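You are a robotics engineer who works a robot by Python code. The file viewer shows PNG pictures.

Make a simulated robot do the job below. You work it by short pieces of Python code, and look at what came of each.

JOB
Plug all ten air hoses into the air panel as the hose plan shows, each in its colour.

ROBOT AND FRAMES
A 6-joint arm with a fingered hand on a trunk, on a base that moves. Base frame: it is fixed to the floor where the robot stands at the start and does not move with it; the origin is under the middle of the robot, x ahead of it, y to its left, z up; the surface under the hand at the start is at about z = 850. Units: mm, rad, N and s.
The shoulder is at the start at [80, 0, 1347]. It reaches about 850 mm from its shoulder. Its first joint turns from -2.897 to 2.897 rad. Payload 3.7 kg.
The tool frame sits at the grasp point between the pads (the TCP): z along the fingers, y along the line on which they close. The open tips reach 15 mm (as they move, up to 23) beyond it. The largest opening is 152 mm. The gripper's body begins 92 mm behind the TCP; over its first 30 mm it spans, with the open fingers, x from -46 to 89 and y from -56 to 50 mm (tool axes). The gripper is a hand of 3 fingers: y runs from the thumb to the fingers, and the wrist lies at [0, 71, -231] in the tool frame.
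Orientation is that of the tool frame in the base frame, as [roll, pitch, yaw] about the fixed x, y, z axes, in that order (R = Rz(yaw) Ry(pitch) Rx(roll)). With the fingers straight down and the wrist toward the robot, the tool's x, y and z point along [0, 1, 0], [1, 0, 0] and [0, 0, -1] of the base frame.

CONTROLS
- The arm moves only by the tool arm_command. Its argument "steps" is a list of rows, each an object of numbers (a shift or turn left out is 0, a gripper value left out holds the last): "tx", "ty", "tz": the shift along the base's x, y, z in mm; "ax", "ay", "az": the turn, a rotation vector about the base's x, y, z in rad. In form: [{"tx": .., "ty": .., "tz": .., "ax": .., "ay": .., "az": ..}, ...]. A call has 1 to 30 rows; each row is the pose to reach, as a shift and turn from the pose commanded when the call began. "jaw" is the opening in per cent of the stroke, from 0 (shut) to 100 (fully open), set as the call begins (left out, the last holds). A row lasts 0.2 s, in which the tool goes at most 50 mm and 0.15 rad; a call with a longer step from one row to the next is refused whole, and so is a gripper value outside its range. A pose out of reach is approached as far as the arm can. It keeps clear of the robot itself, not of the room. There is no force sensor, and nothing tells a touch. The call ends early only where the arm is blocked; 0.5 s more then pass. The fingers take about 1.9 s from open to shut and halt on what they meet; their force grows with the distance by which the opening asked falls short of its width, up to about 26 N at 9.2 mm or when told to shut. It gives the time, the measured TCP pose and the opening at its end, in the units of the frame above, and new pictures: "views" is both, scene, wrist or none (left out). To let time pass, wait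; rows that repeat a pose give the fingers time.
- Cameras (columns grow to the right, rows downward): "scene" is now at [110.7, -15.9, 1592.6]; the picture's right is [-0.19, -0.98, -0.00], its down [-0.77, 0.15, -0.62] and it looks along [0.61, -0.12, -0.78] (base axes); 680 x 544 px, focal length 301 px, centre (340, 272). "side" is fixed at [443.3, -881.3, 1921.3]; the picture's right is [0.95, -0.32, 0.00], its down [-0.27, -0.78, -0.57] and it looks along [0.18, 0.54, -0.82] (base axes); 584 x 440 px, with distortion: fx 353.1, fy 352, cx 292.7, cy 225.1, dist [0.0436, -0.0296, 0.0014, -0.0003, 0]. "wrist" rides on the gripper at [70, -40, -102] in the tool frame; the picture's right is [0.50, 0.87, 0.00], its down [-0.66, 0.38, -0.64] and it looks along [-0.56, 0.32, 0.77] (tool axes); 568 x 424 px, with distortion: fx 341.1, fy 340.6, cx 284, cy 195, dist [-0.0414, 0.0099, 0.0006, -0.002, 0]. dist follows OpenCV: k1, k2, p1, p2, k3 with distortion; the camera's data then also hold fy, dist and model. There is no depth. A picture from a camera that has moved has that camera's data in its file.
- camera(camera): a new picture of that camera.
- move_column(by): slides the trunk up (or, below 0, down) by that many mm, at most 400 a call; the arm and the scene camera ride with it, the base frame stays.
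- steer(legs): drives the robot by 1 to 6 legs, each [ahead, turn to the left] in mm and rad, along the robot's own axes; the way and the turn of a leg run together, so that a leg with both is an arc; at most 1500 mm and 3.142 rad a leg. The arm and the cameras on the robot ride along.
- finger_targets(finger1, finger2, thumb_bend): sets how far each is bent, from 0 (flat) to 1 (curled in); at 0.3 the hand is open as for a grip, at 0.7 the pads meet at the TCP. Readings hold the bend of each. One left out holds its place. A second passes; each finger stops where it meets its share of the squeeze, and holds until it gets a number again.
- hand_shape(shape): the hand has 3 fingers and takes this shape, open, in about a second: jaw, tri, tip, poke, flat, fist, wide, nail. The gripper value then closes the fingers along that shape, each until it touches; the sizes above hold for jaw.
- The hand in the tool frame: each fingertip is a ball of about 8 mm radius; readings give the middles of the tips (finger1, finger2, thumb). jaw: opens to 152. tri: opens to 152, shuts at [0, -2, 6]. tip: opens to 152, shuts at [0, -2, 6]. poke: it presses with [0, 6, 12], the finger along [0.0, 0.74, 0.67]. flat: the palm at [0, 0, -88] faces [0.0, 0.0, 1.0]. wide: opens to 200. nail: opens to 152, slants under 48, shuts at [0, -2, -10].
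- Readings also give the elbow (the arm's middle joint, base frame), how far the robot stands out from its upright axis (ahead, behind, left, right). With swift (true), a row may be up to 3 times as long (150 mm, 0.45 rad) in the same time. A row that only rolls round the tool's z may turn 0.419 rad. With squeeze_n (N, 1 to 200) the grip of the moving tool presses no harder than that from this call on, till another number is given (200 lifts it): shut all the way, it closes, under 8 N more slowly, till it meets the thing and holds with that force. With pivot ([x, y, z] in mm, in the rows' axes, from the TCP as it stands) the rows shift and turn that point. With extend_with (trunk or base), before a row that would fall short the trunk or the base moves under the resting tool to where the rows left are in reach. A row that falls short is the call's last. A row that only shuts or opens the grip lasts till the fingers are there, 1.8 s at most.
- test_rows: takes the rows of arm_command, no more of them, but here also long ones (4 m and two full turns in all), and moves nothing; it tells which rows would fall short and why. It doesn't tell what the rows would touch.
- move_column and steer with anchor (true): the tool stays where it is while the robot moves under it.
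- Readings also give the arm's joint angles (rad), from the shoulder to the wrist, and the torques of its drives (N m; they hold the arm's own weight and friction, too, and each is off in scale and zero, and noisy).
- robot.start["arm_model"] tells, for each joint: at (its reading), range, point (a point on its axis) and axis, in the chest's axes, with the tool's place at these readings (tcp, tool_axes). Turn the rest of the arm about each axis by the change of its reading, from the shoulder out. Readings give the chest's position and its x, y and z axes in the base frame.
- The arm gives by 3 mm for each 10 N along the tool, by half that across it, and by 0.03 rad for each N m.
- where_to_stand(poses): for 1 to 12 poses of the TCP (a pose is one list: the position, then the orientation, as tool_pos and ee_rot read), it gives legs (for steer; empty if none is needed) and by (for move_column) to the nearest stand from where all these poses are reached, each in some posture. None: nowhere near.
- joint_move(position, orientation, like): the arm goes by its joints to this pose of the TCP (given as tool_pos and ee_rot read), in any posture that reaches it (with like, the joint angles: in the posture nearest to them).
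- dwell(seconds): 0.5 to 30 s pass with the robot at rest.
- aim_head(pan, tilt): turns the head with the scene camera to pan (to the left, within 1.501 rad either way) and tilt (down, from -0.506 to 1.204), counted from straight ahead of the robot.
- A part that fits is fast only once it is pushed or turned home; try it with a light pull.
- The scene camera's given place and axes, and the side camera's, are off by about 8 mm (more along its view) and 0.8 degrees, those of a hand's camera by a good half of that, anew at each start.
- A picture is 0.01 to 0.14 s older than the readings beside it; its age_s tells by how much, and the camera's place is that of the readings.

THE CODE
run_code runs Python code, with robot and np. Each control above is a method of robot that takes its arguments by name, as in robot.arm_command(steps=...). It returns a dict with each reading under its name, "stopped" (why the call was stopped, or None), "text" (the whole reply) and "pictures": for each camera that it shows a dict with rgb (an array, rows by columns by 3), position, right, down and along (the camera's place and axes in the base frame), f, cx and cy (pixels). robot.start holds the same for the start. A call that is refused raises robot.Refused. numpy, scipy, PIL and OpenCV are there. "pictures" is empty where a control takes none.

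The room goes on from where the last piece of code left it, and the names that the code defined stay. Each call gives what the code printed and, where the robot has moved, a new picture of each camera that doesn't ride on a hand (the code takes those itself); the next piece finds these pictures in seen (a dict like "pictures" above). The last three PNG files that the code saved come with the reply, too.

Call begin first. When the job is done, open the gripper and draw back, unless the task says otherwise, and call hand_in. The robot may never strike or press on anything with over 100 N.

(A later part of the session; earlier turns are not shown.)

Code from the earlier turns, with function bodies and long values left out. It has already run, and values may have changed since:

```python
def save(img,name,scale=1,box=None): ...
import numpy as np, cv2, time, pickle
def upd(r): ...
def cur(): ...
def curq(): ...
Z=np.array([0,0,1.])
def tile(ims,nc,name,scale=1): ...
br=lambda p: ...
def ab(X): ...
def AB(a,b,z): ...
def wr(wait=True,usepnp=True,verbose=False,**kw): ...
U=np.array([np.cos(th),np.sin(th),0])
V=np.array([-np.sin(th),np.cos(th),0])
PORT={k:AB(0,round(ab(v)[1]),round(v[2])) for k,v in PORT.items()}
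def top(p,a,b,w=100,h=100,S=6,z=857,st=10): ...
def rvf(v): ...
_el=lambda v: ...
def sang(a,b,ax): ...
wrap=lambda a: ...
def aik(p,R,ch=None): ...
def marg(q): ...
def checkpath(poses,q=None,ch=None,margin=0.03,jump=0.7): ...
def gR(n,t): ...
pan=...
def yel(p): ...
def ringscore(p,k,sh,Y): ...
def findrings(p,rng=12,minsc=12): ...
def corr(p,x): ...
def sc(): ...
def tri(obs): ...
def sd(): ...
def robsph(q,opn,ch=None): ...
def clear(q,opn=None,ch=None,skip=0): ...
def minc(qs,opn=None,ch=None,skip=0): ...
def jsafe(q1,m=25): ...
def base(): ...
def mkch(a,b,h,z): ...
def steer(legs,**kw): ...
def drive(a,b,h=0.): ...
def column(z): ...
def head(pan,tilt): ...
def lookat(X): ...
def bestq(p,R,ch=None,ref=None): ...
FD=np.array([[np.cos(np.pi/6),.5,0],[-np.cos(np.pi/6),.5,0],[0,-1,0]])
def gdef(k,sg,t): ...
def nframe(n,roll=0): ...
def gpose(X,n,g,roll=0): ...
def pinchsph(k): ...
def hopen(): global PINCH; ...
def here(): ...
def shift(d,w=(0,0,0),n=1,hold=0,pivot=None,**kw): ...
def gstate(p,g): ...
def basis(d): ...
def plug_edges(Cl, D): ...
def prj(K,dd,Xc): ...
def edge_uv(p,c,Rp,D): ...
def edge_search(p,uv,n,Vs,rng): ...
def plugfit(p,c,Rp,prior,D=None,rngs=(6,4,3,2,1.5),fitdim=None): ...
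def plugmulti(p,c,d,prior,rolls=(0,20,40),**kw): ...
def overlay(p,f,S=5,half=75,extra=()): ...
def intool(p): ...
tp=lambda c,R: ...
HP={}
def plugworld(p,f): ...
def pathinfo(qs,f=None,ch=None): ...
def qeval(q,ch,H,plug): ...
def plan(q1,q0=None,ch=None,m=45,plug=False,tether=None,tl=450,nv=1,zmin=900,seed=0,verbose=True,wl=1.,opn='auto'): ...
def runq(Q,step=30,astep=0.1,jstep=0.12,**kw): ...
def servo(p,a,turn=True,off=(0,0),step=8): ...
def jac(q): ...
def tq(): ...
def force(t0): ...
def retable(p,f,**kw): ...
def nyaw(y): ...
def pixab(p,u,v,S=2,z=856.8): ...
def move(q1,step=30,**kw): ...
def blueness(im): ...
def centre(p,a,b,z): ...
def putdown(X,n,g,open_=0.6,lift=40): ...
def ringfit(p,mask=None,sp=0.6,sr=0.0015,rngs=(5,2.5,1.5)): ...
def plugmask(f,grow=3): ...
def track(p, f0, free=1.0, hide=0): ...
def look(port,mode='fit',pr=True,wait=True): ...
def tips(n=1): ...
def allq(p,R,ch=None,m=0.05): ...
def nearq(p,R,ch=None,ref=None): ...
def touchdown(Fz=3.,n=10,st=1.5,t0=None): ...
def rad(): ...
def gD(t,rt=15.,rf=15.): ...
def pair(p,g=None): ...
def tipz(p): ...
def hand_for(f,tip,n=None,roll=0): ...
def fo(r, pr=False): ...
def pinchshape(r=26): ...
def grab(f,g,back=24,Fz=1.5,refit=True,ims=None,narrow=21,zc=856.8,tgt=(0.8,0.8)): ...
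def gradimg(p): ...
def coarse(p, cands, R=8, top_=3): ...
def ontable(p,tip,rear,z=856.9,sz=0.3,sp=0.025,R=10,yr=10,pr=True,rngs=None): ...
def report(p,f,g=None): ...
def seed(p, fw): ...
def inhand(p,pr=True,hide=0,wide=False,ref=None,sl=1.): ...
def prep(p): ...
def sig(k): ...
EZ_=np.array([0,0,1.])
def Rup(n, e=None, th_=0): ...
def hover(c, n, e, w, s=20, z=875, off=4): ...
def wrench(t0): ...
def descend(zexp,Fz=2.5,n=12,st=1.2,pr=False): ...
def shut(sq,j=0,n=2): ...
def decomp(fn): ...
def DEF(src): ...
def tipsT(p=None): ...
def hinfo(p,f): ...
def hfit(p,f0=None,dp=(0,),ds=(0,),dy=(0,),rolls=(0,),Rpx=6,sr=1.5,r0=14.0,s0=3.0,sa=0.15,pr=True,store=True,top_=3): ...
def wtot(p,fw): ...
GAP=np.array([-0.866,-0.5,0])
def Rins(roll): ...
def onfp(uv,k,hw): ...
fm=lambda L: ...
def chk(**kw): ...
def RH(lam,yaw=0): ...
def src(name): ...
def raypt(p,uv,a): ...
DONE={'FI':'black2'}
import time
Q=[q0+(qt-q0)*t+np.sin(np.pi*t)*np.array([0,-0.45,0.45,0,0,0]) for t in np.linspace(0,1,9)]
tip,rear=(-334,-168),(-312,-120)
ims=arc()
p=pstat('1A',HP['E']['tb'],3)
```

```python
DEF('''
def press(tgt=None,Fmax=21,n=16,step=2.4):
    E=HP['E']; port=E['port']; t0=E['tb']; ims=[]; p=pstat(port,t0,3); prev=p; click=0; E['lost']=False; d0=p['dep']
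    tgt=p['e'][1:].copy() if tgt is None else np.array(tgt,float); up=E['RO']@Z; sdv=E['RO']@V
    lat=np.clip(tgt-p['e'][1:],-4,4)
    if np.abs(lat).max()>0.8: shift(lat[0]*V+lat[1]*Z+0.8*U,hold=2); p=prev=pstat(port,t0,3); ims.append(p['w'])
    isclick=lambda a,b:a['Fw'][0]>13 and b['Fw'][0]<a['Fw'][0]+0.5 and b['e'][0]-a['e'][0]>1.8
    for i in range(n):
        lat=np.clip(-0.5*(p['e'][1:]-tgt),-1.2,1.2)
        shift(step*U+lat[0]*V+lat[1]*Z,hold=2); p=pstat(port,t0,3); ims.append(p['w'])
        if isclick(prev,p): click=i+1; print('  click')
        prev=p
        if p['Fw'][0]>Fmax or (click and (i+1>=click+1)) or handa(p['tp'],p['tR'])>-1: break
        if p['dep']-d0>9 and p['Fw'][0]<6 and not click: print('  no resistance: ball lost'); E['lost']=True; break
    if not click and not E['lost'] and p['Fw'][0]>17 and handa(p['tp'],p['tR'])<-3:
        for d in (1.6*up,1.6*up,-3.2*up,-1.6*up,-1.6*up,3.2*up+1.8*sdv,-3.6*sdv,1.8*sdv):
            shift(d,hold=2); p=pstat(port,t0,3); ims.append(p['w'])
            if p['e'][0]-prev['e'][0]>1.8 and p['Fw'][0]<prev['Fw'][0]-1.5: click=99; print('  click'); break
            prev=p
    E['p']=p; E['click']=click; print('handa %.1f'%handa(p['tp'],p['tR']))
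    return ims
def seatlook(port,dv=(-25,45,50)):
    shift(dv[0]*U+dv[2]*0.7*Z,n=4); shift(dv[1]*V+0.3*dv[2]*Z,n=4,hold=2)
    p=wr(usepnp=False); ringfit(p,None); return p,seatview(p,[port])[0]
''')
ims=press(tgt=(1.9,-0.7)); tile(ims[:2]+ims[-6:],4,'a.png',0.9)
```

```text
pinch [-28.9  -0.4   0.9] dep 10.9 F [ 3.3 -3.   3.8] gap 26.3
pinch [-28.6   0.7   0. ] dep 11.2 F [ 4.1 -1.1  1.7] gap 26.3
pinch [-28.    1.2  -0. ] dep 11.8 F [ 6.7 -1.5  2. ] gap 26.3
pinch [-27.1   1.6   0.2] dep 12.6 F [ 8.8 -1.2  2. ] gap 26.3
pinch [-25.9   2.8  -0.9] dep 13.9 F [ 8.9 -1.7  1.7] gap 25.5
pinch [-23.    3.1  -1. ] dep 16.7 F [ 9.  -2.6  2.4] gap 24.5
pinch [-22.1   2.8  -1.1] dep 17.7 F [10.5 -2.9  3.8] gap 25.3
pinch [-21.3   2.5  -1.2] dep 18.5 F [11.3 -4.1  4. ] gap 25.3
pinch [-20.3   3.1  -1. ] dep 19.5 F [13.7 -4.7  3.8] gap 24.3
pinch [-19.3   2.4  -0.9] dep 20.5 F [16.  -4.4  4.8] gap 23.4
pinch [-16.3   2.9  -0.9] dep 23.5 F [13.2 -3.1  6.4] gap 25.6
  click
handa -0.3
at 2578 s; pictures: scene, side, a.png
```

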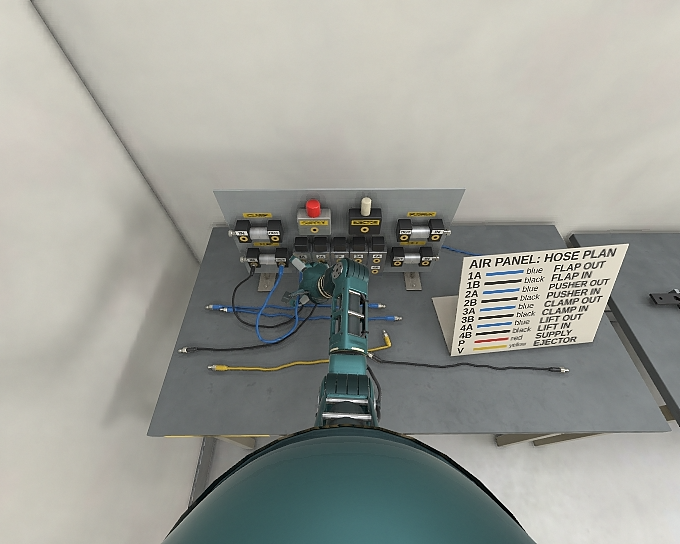

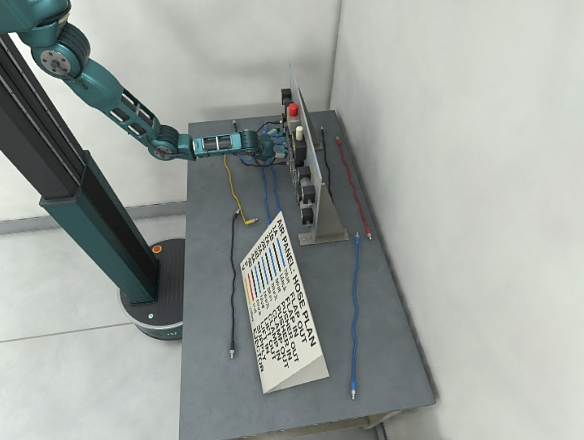

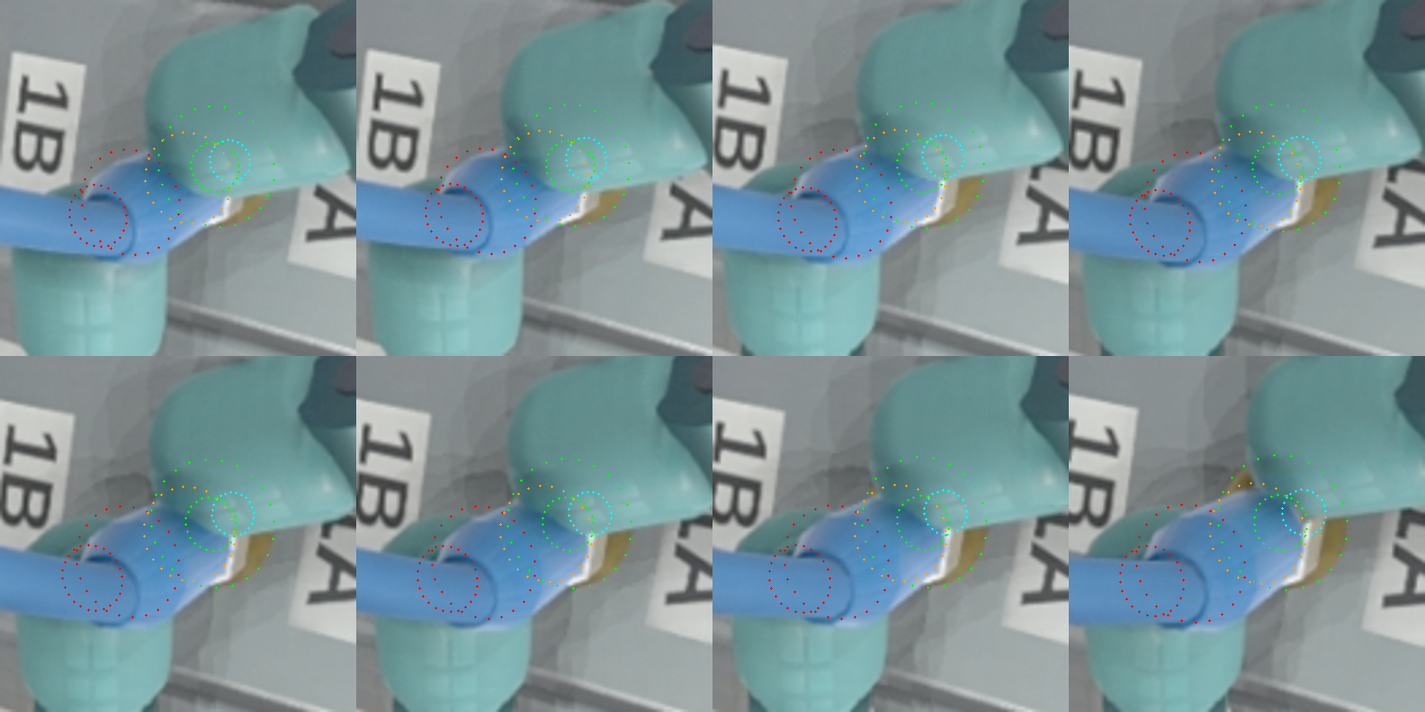

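```python
p,fs=letgo(); im0=seatview(p,['1A'])[0]
shift(-25*U+30*Z-10*V,n=4); shift(15*V+25*Z,n=3,hold=2)
p=wr(usepnp=False); ringfit(p,None); tile([im0]+seatview(p,['1A','1B']),3,'a.png',1.1); save(p['rgb'],'b.png',1.6)
```

```text
1A depth 6.5 yaw -4.5 pitch -3.9 score 0.67 n 62
at 2586 s; pictures: scene, side, a.png, b.png
```

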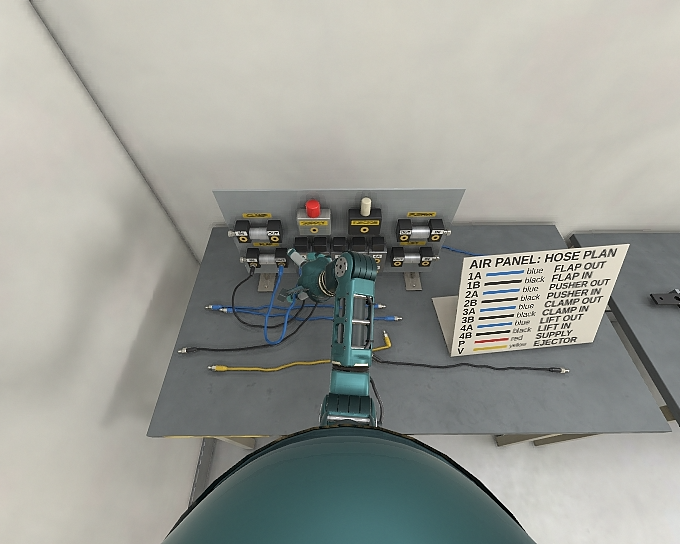

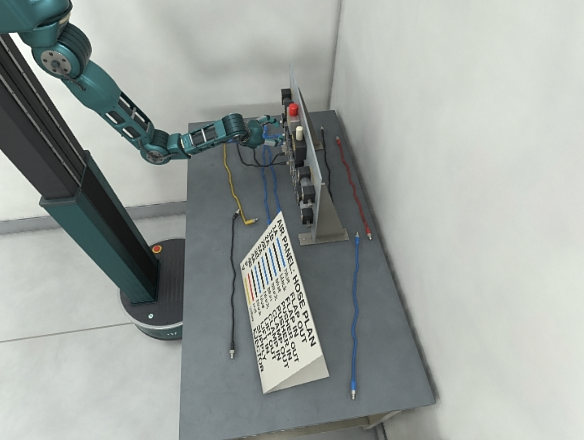

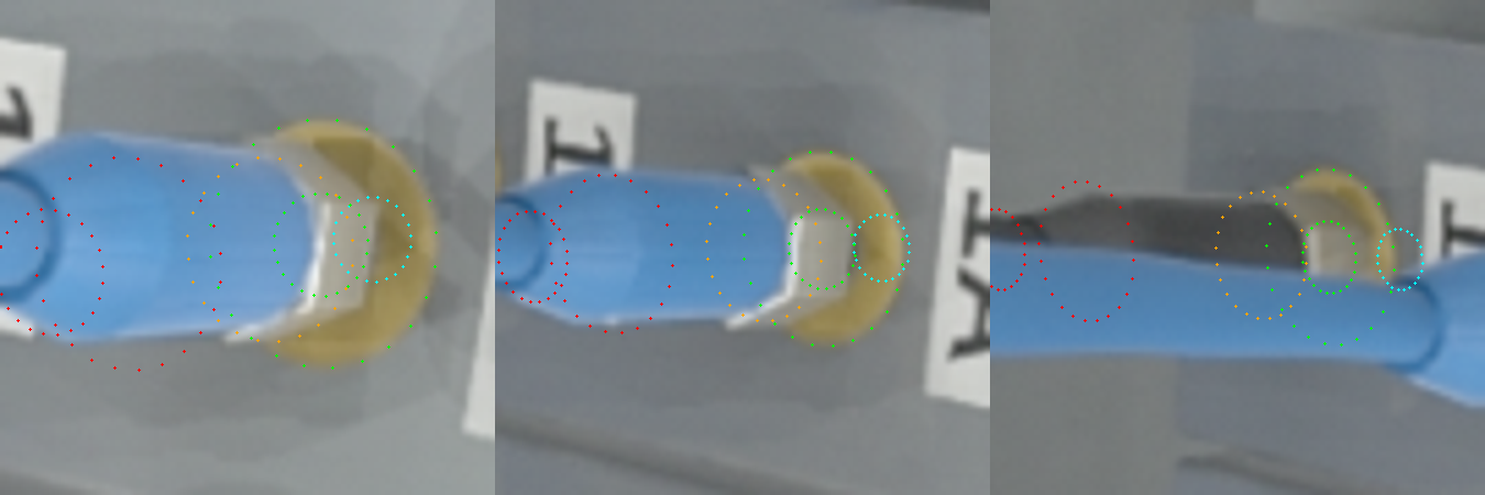

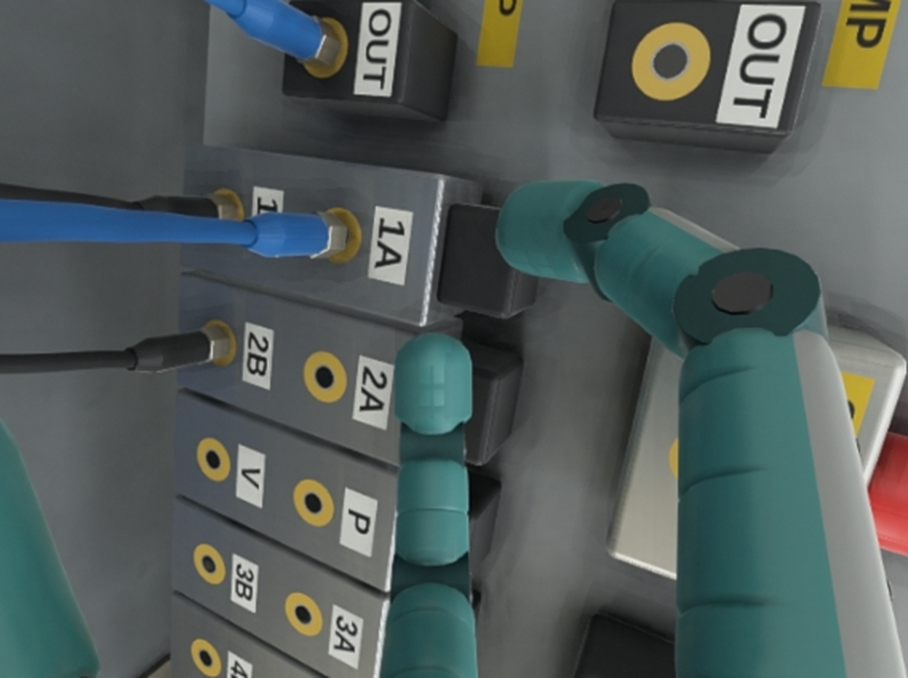

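```python
decomp(Rch); print(GAP,FD)
TC=np.array([FD[k]*25+EZ_*6 for k in range(3)])
for ro in range(-75,76,15):
    R=Rch(ro,3); Pg=PORT['1A']-24*U; q=bestq(Pg,R)
    print(ro,'gap dir',pan(R@GAP).round(2),plugclr(Pg,R,TC),None if q is None else (round(qm(q),2),round(min(v for k,v in clear(q,30).items() if k not in ('panel','plate')))))
```

```text
rv Z np .radians yaw c1 * c1 rv V np .radians down c1 * c1 @ Rins np .radians roll c1 c1 @ ret
[-0.866 -0.5    0.   ] [[ 0.866  0.5    0.   ]
 [-0.866  0.5    0.   ]
 [ 0.    -1.     0.   ]]
-75 gap dir [-0.01 -0.97 -0.26] (np.float64(-0.8), '1B', 'f2.1') (np.float64(0.47), 87)
-60 gap dir [-0.03 -0.87 -0.5 ] (np.float64(-7.5), '1B', 'f2.1') (np.float64(0.45), 103)
-45 gap dir [-0.04 -0.71 -0.71] (np.float64(-0.8), '1B', 'f2.1') (np.float64(0.43), 105)
-30 gap dir [-0.05 -0.5  -0.86] (np.float64(10.7), '1B', 'f2.1') (np.float64(0.42), 109)
-15 gap dir [-0.05 -0.26 -0.96] (np.float64(17.3), 'FO', 'f2.1') (np.float64(0.36), 116)
0 gap dir [-0.05  0.   -1.  ] (np.float64(5.8), 'FO', 'f2.1') (np.float64(0.33), 115)
15 gap dir [-0.05  0.26 -0.96] (np.float64(-1.2), 'FO', 'f2.1') (np.float64(0.35), 113)
30 gap dir [-0.05  0.5  -0.86] (np.float64(2.8), 'FO', 'f2.1') (np.float64(0.43), 109)
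45 gap dir [-0.04  0.71 -0.71] (np.float64(-0.8), '1B', 'f1.1') (np.float64(0.37), 102)
60 gap dir [-0.03  0.87 -0.5 ] (np.float64(-7.5), '1B', 'f1.1') (np.float64(0.29), 85)
75 gap dir [-0.01  0.97 -0.26] (np.float64(-0.8), '1B', 'f1.1') (np.float64(0.08), 70)
at 2586 s; pictures: none, as the robot has not moved
```

```python
DEF('''
def chuckon(port,roll=-15,down=3,yaw=0):
    R=Rch(roll,down,yaw); Pg=PORT[port]-28*U; HP['Rc']=R; gp=-(R@GAP); gp=gp-U*(gp@U); gp/=np.linalg.norm(gp)
    a=ab(cur()[0])[0]
    if a>-85: shift((-85-a)*U,n=3)
    shape('jaw',23)
    try: via([(Pg-60*U+45*gp,R)],step=15,astep=0.07)
    except Halt: jcarry(Pg-60*U+45*gp,R,zmin=900)
    via([(Pg-8*U+38*gp,R)],step=10); goto(Pg+14*gp,R,step=6,hold=1)
    p=wr(usepnp=False); ringfit(p,None); e=ab(p['tp'])-ab(Pg+14*gp); print('err',e.round(1))
    shift(-14*gp-e[0]*U-e[1]*V-e[2]*Z,n=3,hold=2)
    p=wr(usepnp=False); ringfit(p,None); e=ab(p['tp'])-ab(Pg); print('err',e.round(1),'rings',p.get('nr'))
    if np.abs(e).max()>0.8: shift(-e[0]*U-e[1]*V-e[2]*Z,hold=2); p=wr(usepnp=False); ringfit(p,None)
    return p
def chuckpush(port):
    upd(robot.dwell(seconds=0.5)); t0=tq(); shut(10); shut(26)
    p,ims,click=cpush(port,t0); p,fs,held=cfinish(port,t0); return p,ims,click,held
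def chuckoff():
    R=HP['Rc']; shift(-6*U); shift(-R@GAP*40,n=4); shift(-40*U+10*Z,n=3,hold=1)
''')
p=chuckon('1A',-17); save(p['rgb'],'b.png',1.6)
```

```text
err [ 0.1  1.5 -1.2]
err [ 0.   0.2 -0.1] rings 198
at 2602 s; pictures: scene, side, b.png
```

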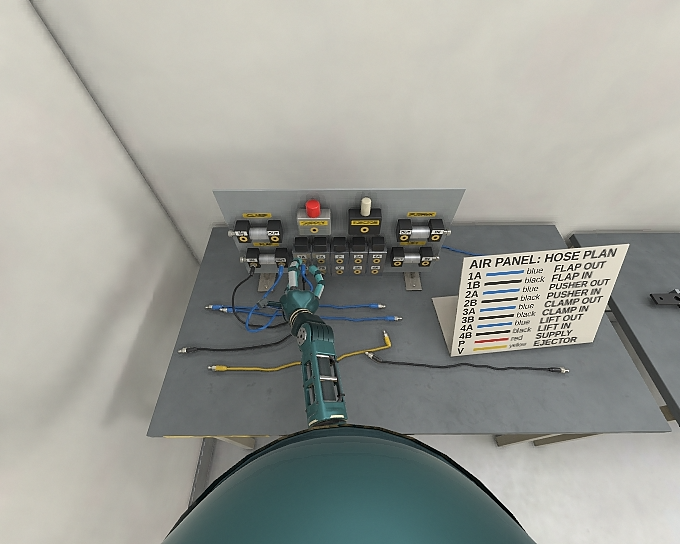

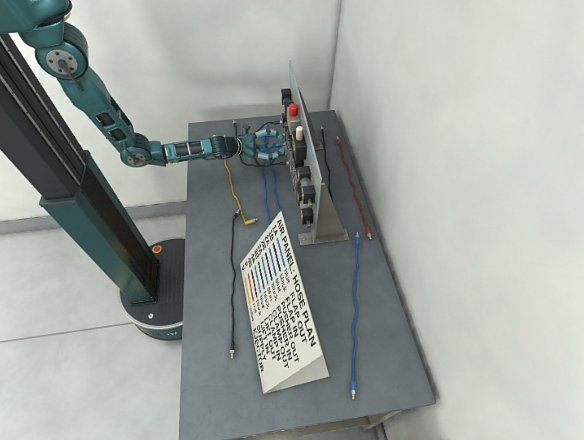

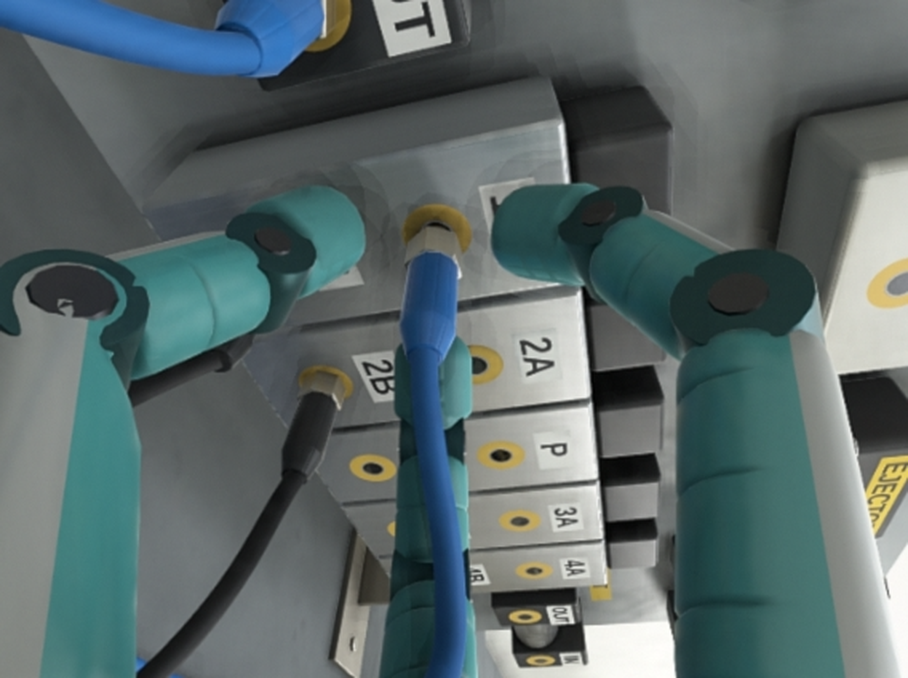

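```python
p,ims,click,held=chuckpush('1A'); tile(ims[-4:]+[seatview(p,['1A'],S=4,half=41)[0]],5,'a.png',0.9); print(click,held)
```

```text
opening 9.6 [[10.8, 5.8, 4.8], [-12.0, 6.6, 5.6], [0.3, -10.9, 5.1]]
opening 8.9 [[9.7, 6.3, 4.7], [-11.6, 6.2, 4.9], [-0.4, -9.9, 5.0]]
tcp [-27.1   0.7  -0.5] F [-1.6 -1.2  0.7] r [11.6 13.1  8.5] z [5. 5. 5.]
tcp [-26.9   0.6  -0.3] F [ 1.8 -1.8  1.1] r [11.6 13.1  8.5] z [5. 5. 5.]
tcp [-26.7   0.7  -0.6] F [ 4.2 -0.5  0.1] r [11.6 13.1  8.5] z [5. 5. 5.]
tcp [-26.4   0.7  -0.5] F [ 7.9 -0.1  0.2] r [11.6 13.1  8.5] z [5. 5. 5.]
tcp [-26.4   0.7  -0.7] F [11.7 -1.4 -1.2] r [11.6 13.1  8.5] z [5. 5. 5.]
tcp [-25.6   0.5  -0.6] F [15.4 -1.3 -1.3] r [11.6 13.1  8.5] z [5. 5. 5.]
tcp [-25.    1.   -0.3] F [16.8 -0.1 -1.3] r [11.6 12.1  8.5] z [5. 5. 5.]
tcp [-24.2   0.9  -0.1] F [19.2 -1.5 -0.9] r [11.8 12.1  8.5] z [4. 5. 5.]
tcp [-20.5   1.2  -0.1] F [16.9 -2.2 -0. ] r [11.8 13.5  8.5] z [4. 5. 5.]
  click
tcp [-20.4   1.3  -0.1] F [19.5 -1.5 -0.2] r [11.5 13.5  8.5] z [4. 5. 5.]
tcp [-20.1   1.5  -0.1] F [23.7 -1.4 -1.1] r [10.3 12.2  8.5] z [4. 5. 5.]
tcp [-20.9   1.5   0. ] F [ 4.7 -3.4  1.4] r [10.3 12.2  8.5] z [4. 5. 5.]
tcp [-21.1   1.5   0.2] F [ 1.5 -3.8  2.4] r [10.3 12.2  8.5] z [4. 5. 5.]
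tcp [-21.2   1.3   0.1] F [-1.8 -3.7  2. ] r [10.3 12.2  8.5] z [4. 5. 5.]
tcp [-21.4   1.4   0.2] F [-3.4 -2.5  2.3] r [10.3 12.2  8.5] z [4. 5. 5.]
tcp [-21.5   1.4   0.4] F [-5.1 -2.2  2.7] r [10.3 13.7  8.5] z [4. 5. 5.]
1A depth 13.6 yaw 1.6 pitch -3.4 score 0.56 n 67
held in pull: True
8 True
at 2630 s; pictures: scene, side, a.png
```

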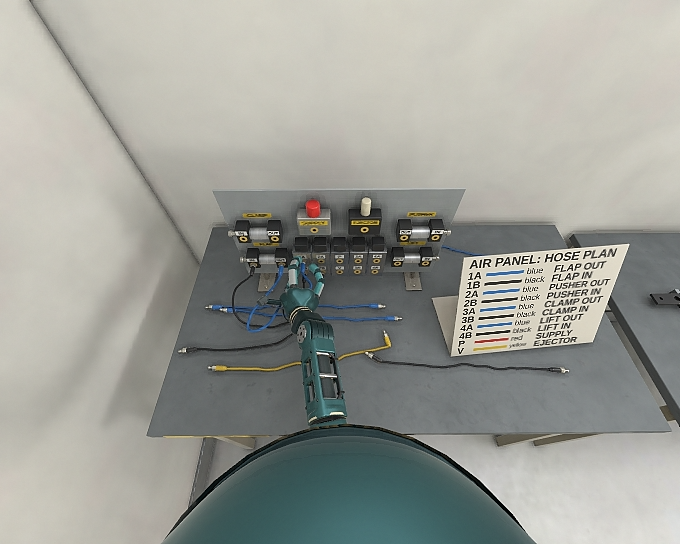

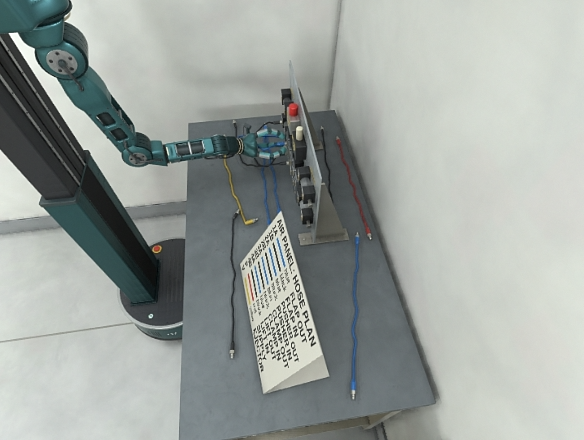

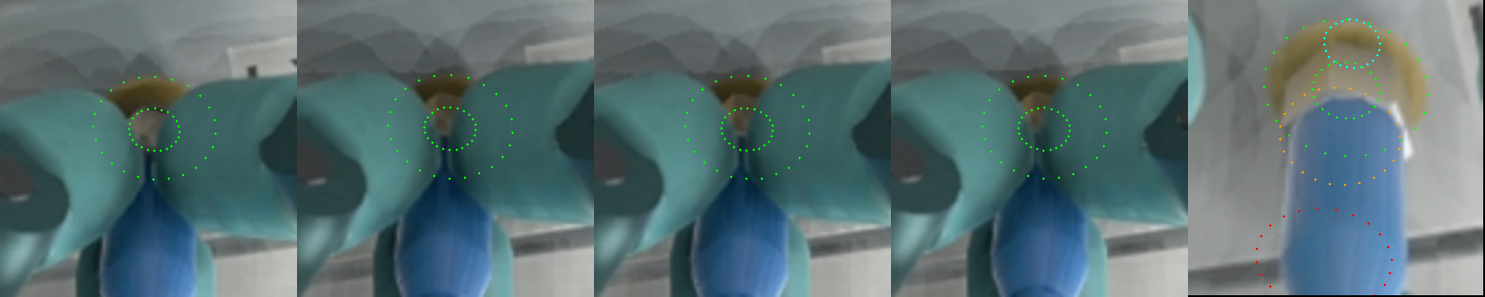

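```python
DONE['1A']='blue3'; chuckoff(); shape('nail',24); toa(-700,False); park(b=-380,a=-400); survey()
tip,rear=(-141,-128),(-191,-137); pickopts(tip,rear,[0,100])
```

```text
plan ok True min clr 112 len 544 zmax 1059 
!! stopped in row 24: the arm was blocked; the commanded pose is now the measured one []
t 2645.4 pos [549.5, -47.8, 1063.1] rot [1.532, -0.532, 1.09] open 36.5 q [ 0.143 -0.271  1.93   0.309 -0.684  0.269] chestz 1465.5 stop stopped in row 24: the arm was blocked; the commanded pose is now the measured one
Traceback (most recent call last):
  File "code365", line 1, in <module>
    DONE['1A']='blue3'; chuckoff(); shape('nail',24); toa(-700,False); park(b=-380,a=-400); survey()
                                                                       ~~~~^^^^^^^^^^^^^^^
Halt
at 2646 s; pictures: scene, side
```

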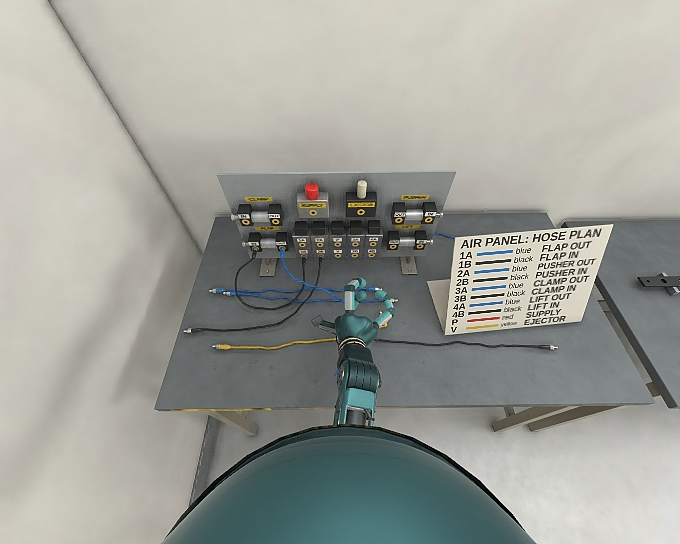

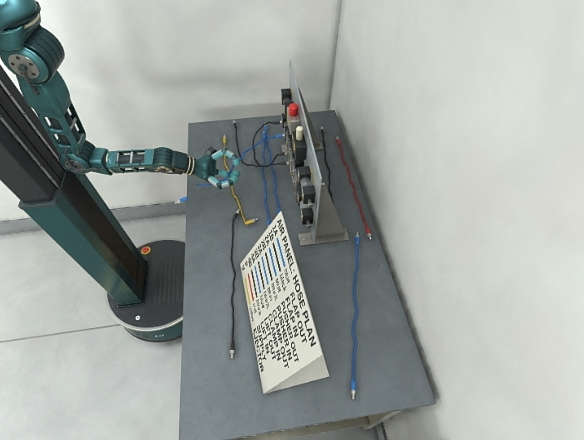

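```python
del DONE['1A']
p=wr(usepnp=False); save(p['rgb'],'b.png',1.8); s_=sd(); save(s_['rgb'],'a.png',6,(150,110,310,240)); save(sc()['rgb'],'c.png',4,(220,210,420,420)); print(base(),ab(cur()[0]))
```

```text
(np.float64(-699.9066233293574), np.float64(-0.2727702232256389), np.float64(-0.0053282288972651415), np.float64(1466.1)) [-183.006  -67.933 1062.6  ]
at 2647 s; pictures: scene, side, b.png, a.png, c.png
```

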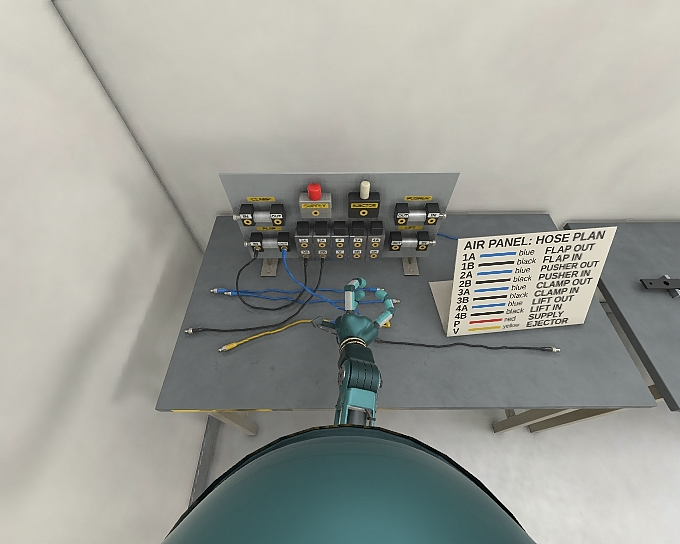

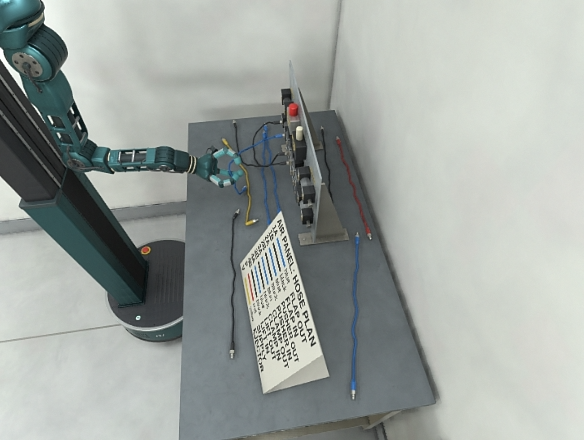

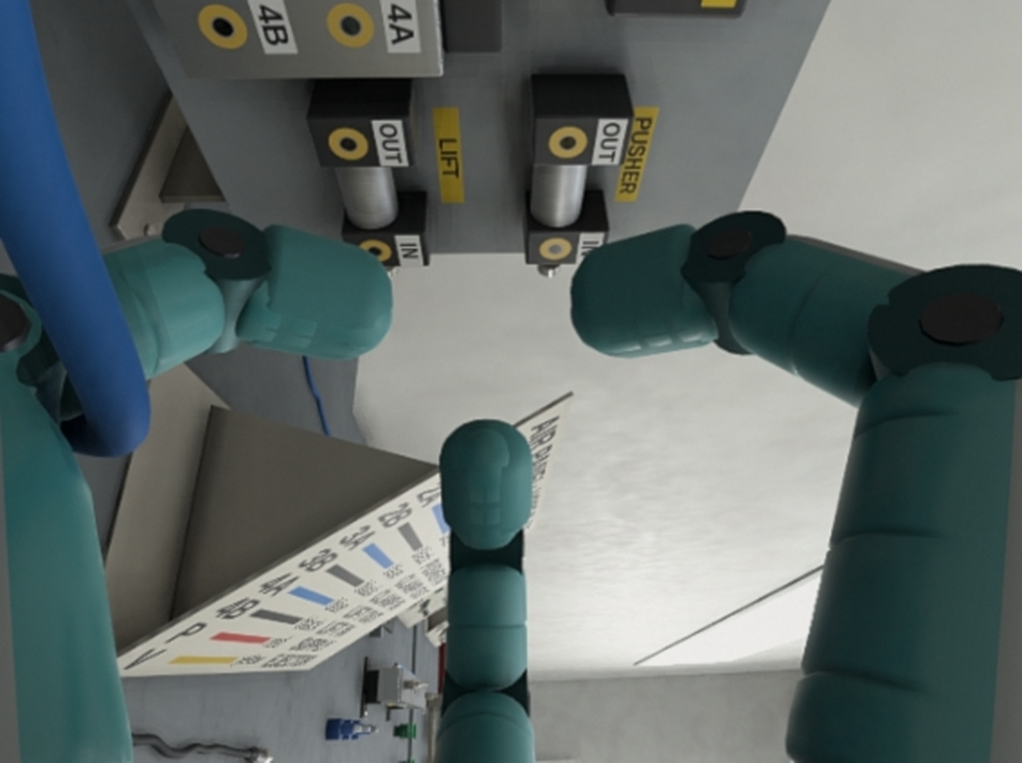

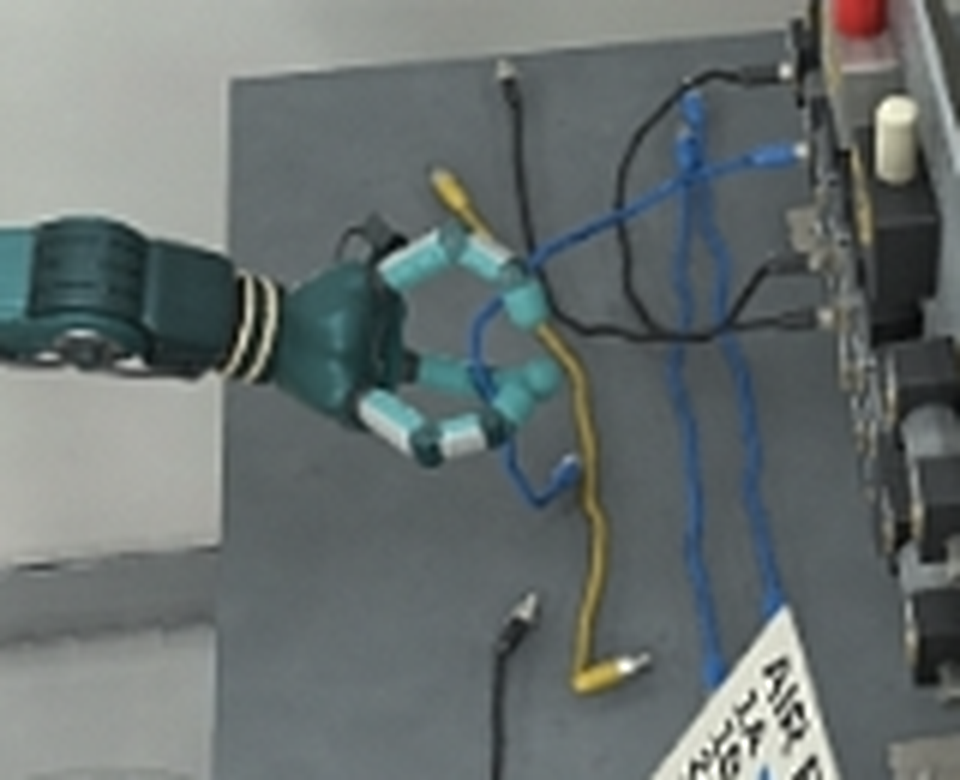

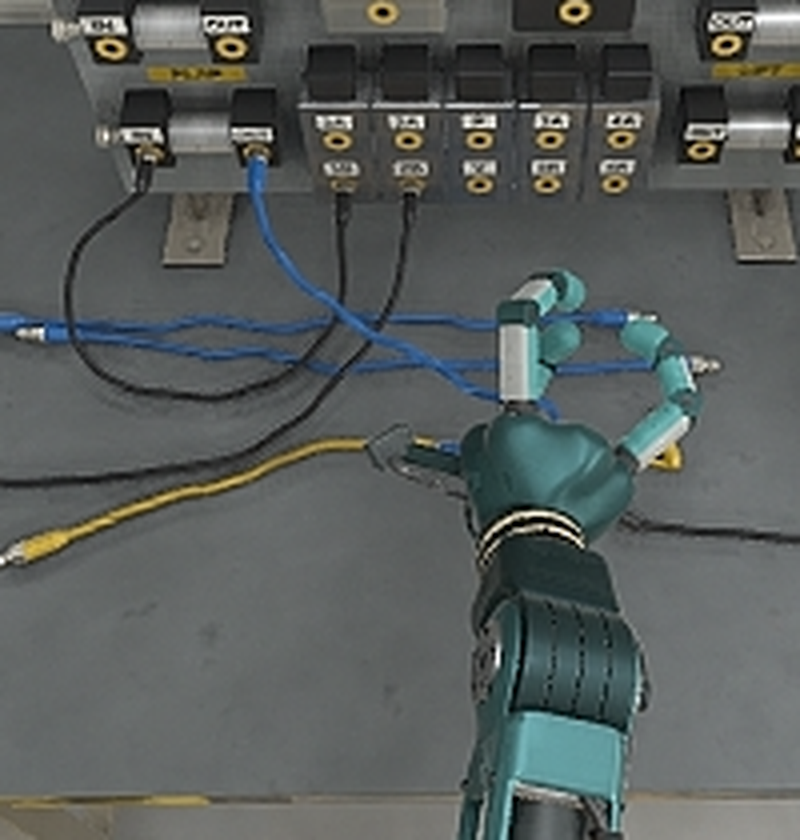

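```python
best=None
for yw in (-70,-50,50,70):
    for lam in (15,25,35):
        q=bestq(AB(-235,-70,935),RH(lam,yw))
        if q is not None: print(yw,lam,round(qm(q),2),np.abs(q-curq()).sum().round(1),round(min(clear(q,100).values())))
jcarry(AB(-230,-60,945),RH(25,-50),zmin=925)
shape('wide',100); upd(robot.dwell(seconds=1.5)); p=wr(usepnp=False); save(p['rgb'],'b.png',1.4)
```

```text
-70 25 0.08 3.2 46
-70 35 0.17 3.3 38
-50 35 0.12 2.8 38
50 25 0.08 4.2 46
50 35 0.17 4.0 38
70 15 0.14 4.6 55
70 25 0.19 4.5 46
70 35 0.23 4.5 38
goal unreachable
Traceback (most recent call last):
  File "code367", line 6, in <module>
    jcarry(AB(-230,-60,945),RH(25,-50),zmin=925)
    ~~~~~~^^^^^^^^^^^^^^^^^^^^^^^^^^^^^^^^^^^^^^
Halt
at 2647 s; pictures: none, as the robot has not moved
```

```python
jcarry(AB(-225,-50,945),RH(28,-70),zmin=920)
shape('wide',100); upd(robot.dwell(seconds=1.5)); p=wr(usepnp=False); save(p['rgb'],'b.png',1.4); s_=sd(); save(s_['rgb'],'a.png',5,(150,110,310,240))
```

```text
track [(-183, -67, 1062), (-166, -60, 1013), (-163, -53, 973), (-174, -49, 946), (-196, -48, 935), (-225, -50, 944)] clr 65 table qm 0.09 self 29
at 2655 s; pictures: scene, side, b.png, a.png
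```

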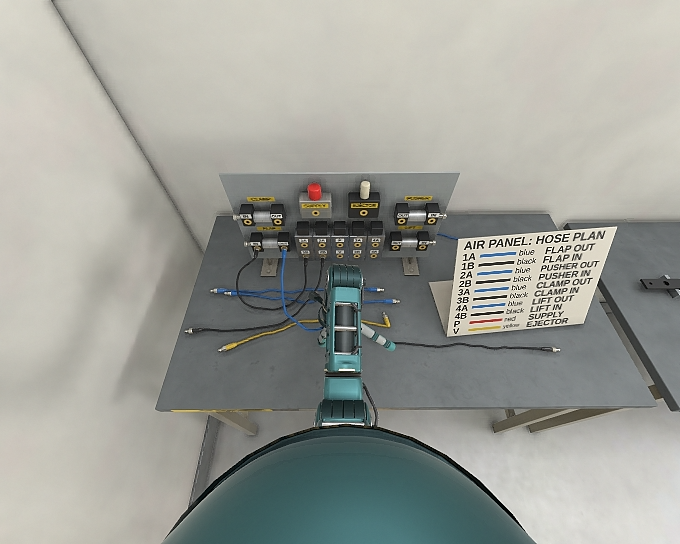

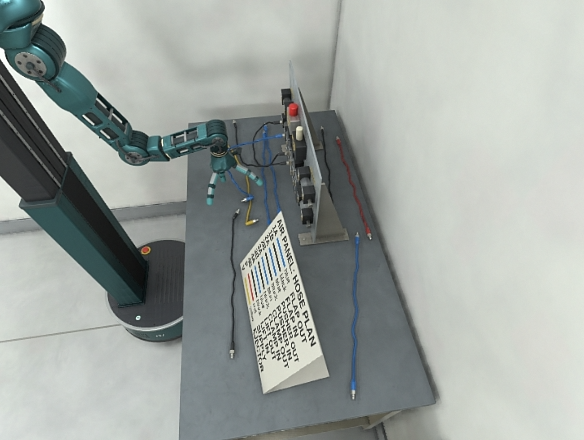

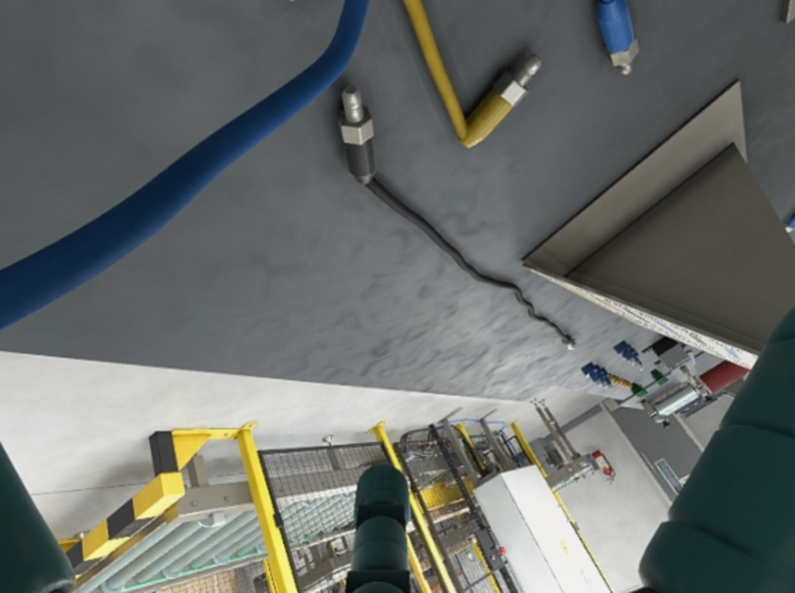

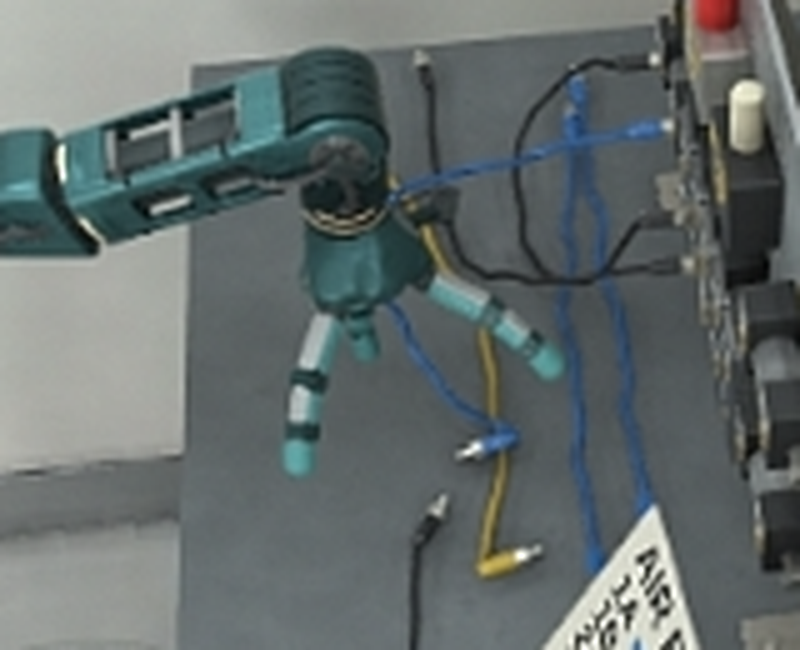

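```python
Q=jcarry(AB(-225,-130,985),RH(32,-80),zmin=920,go=False); print(min(min(clear(q,130).values()) for q in Q))
jcarry(AB(-225,-130,985),RH(32,-80),zmin=920,step=8); upd(robot.dwell(seconds=1))
s_=sd(); save(s_['rgb'],'a.png',5,(150,110,310,260))
```

```text
goal unreachable
Traceback (most recent call last):
  File "code369", line 1, in <module>
    Q=jcarry(AB(-225,-130,985),RH(32,-80),zmin=920,go=False); print(min(min(clear(q,130).values()) for q in Q))
Halt
at 2655 s; pictures: none, as the robot has not moved
```

```python
DEF('''
def nearpose(X,lams,yaws,opn=24,m=25):
    best=None; q0=curq()
    for l in lams:
        for y in yaws:
            q=bestq(X,RH(l,y))
            if q is None or qm(q)<0.06 or min(clear(q,opn).values())<m: continue
            s=-np.abs(q-q0).sum()+2*min(qm(q),0.15)
            if best is None or s>best[0]: best=(s,l,y)
    print('near pose',best); return X,RH(best[1],best[2])
''')
X,R=nearpose(AB(-235,-130,985),(25,32,40,50),(-70,-80,-90,-100,-110),opn=130)
jcarry(X,R,zmin=920,step=8); upd(robot.dwell(seconds=1))
s_=sd(); save(s_['rgb'],'a.png',5,(150,110,310,260))
```

```text
near pose (np.float64(-0.36881215335617684), 50, -80)
track [(-226, -50, 944), (-227, -67, 949), (-228, -83, 956), (-230, -99, 964), (-232, -115, 974), (-235, -130, 984)] clr 76 table qm 0.10 self 187
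at 2659 s; pictures: scene, side, a.png
```

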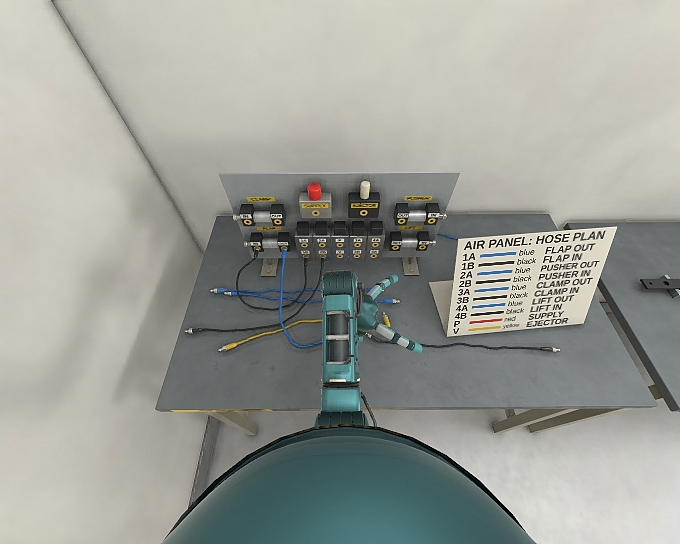

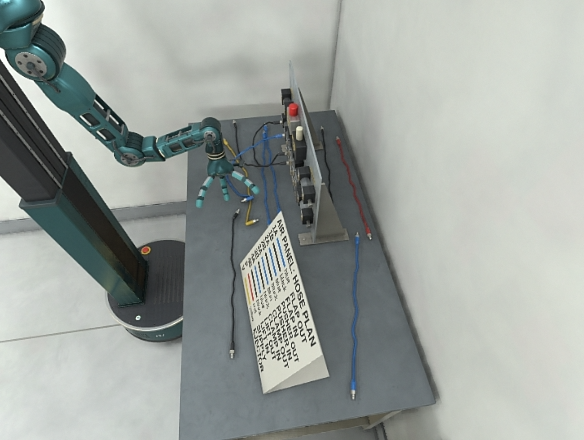

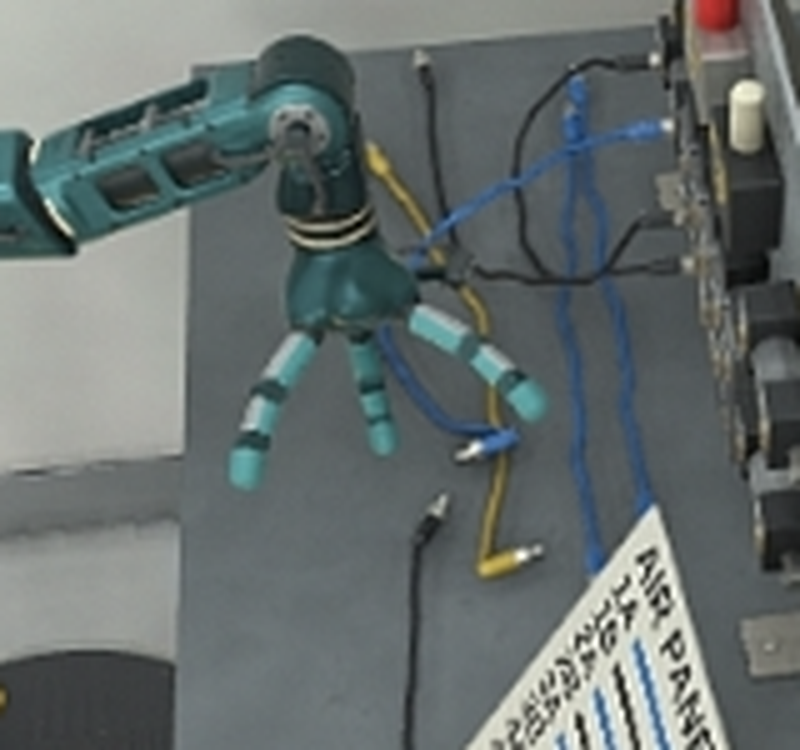

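```python
shape('nail',24); park(b=-380,a=-400); survey(); save(top(sc(),-210,-20,300,200,4.5,z=857,st=20),'a.png',1)
```

```text
plan ok True min clr 101 len 310 zmax 1055
at 2666 s; pictures: scene, side, s.png, a.png
```

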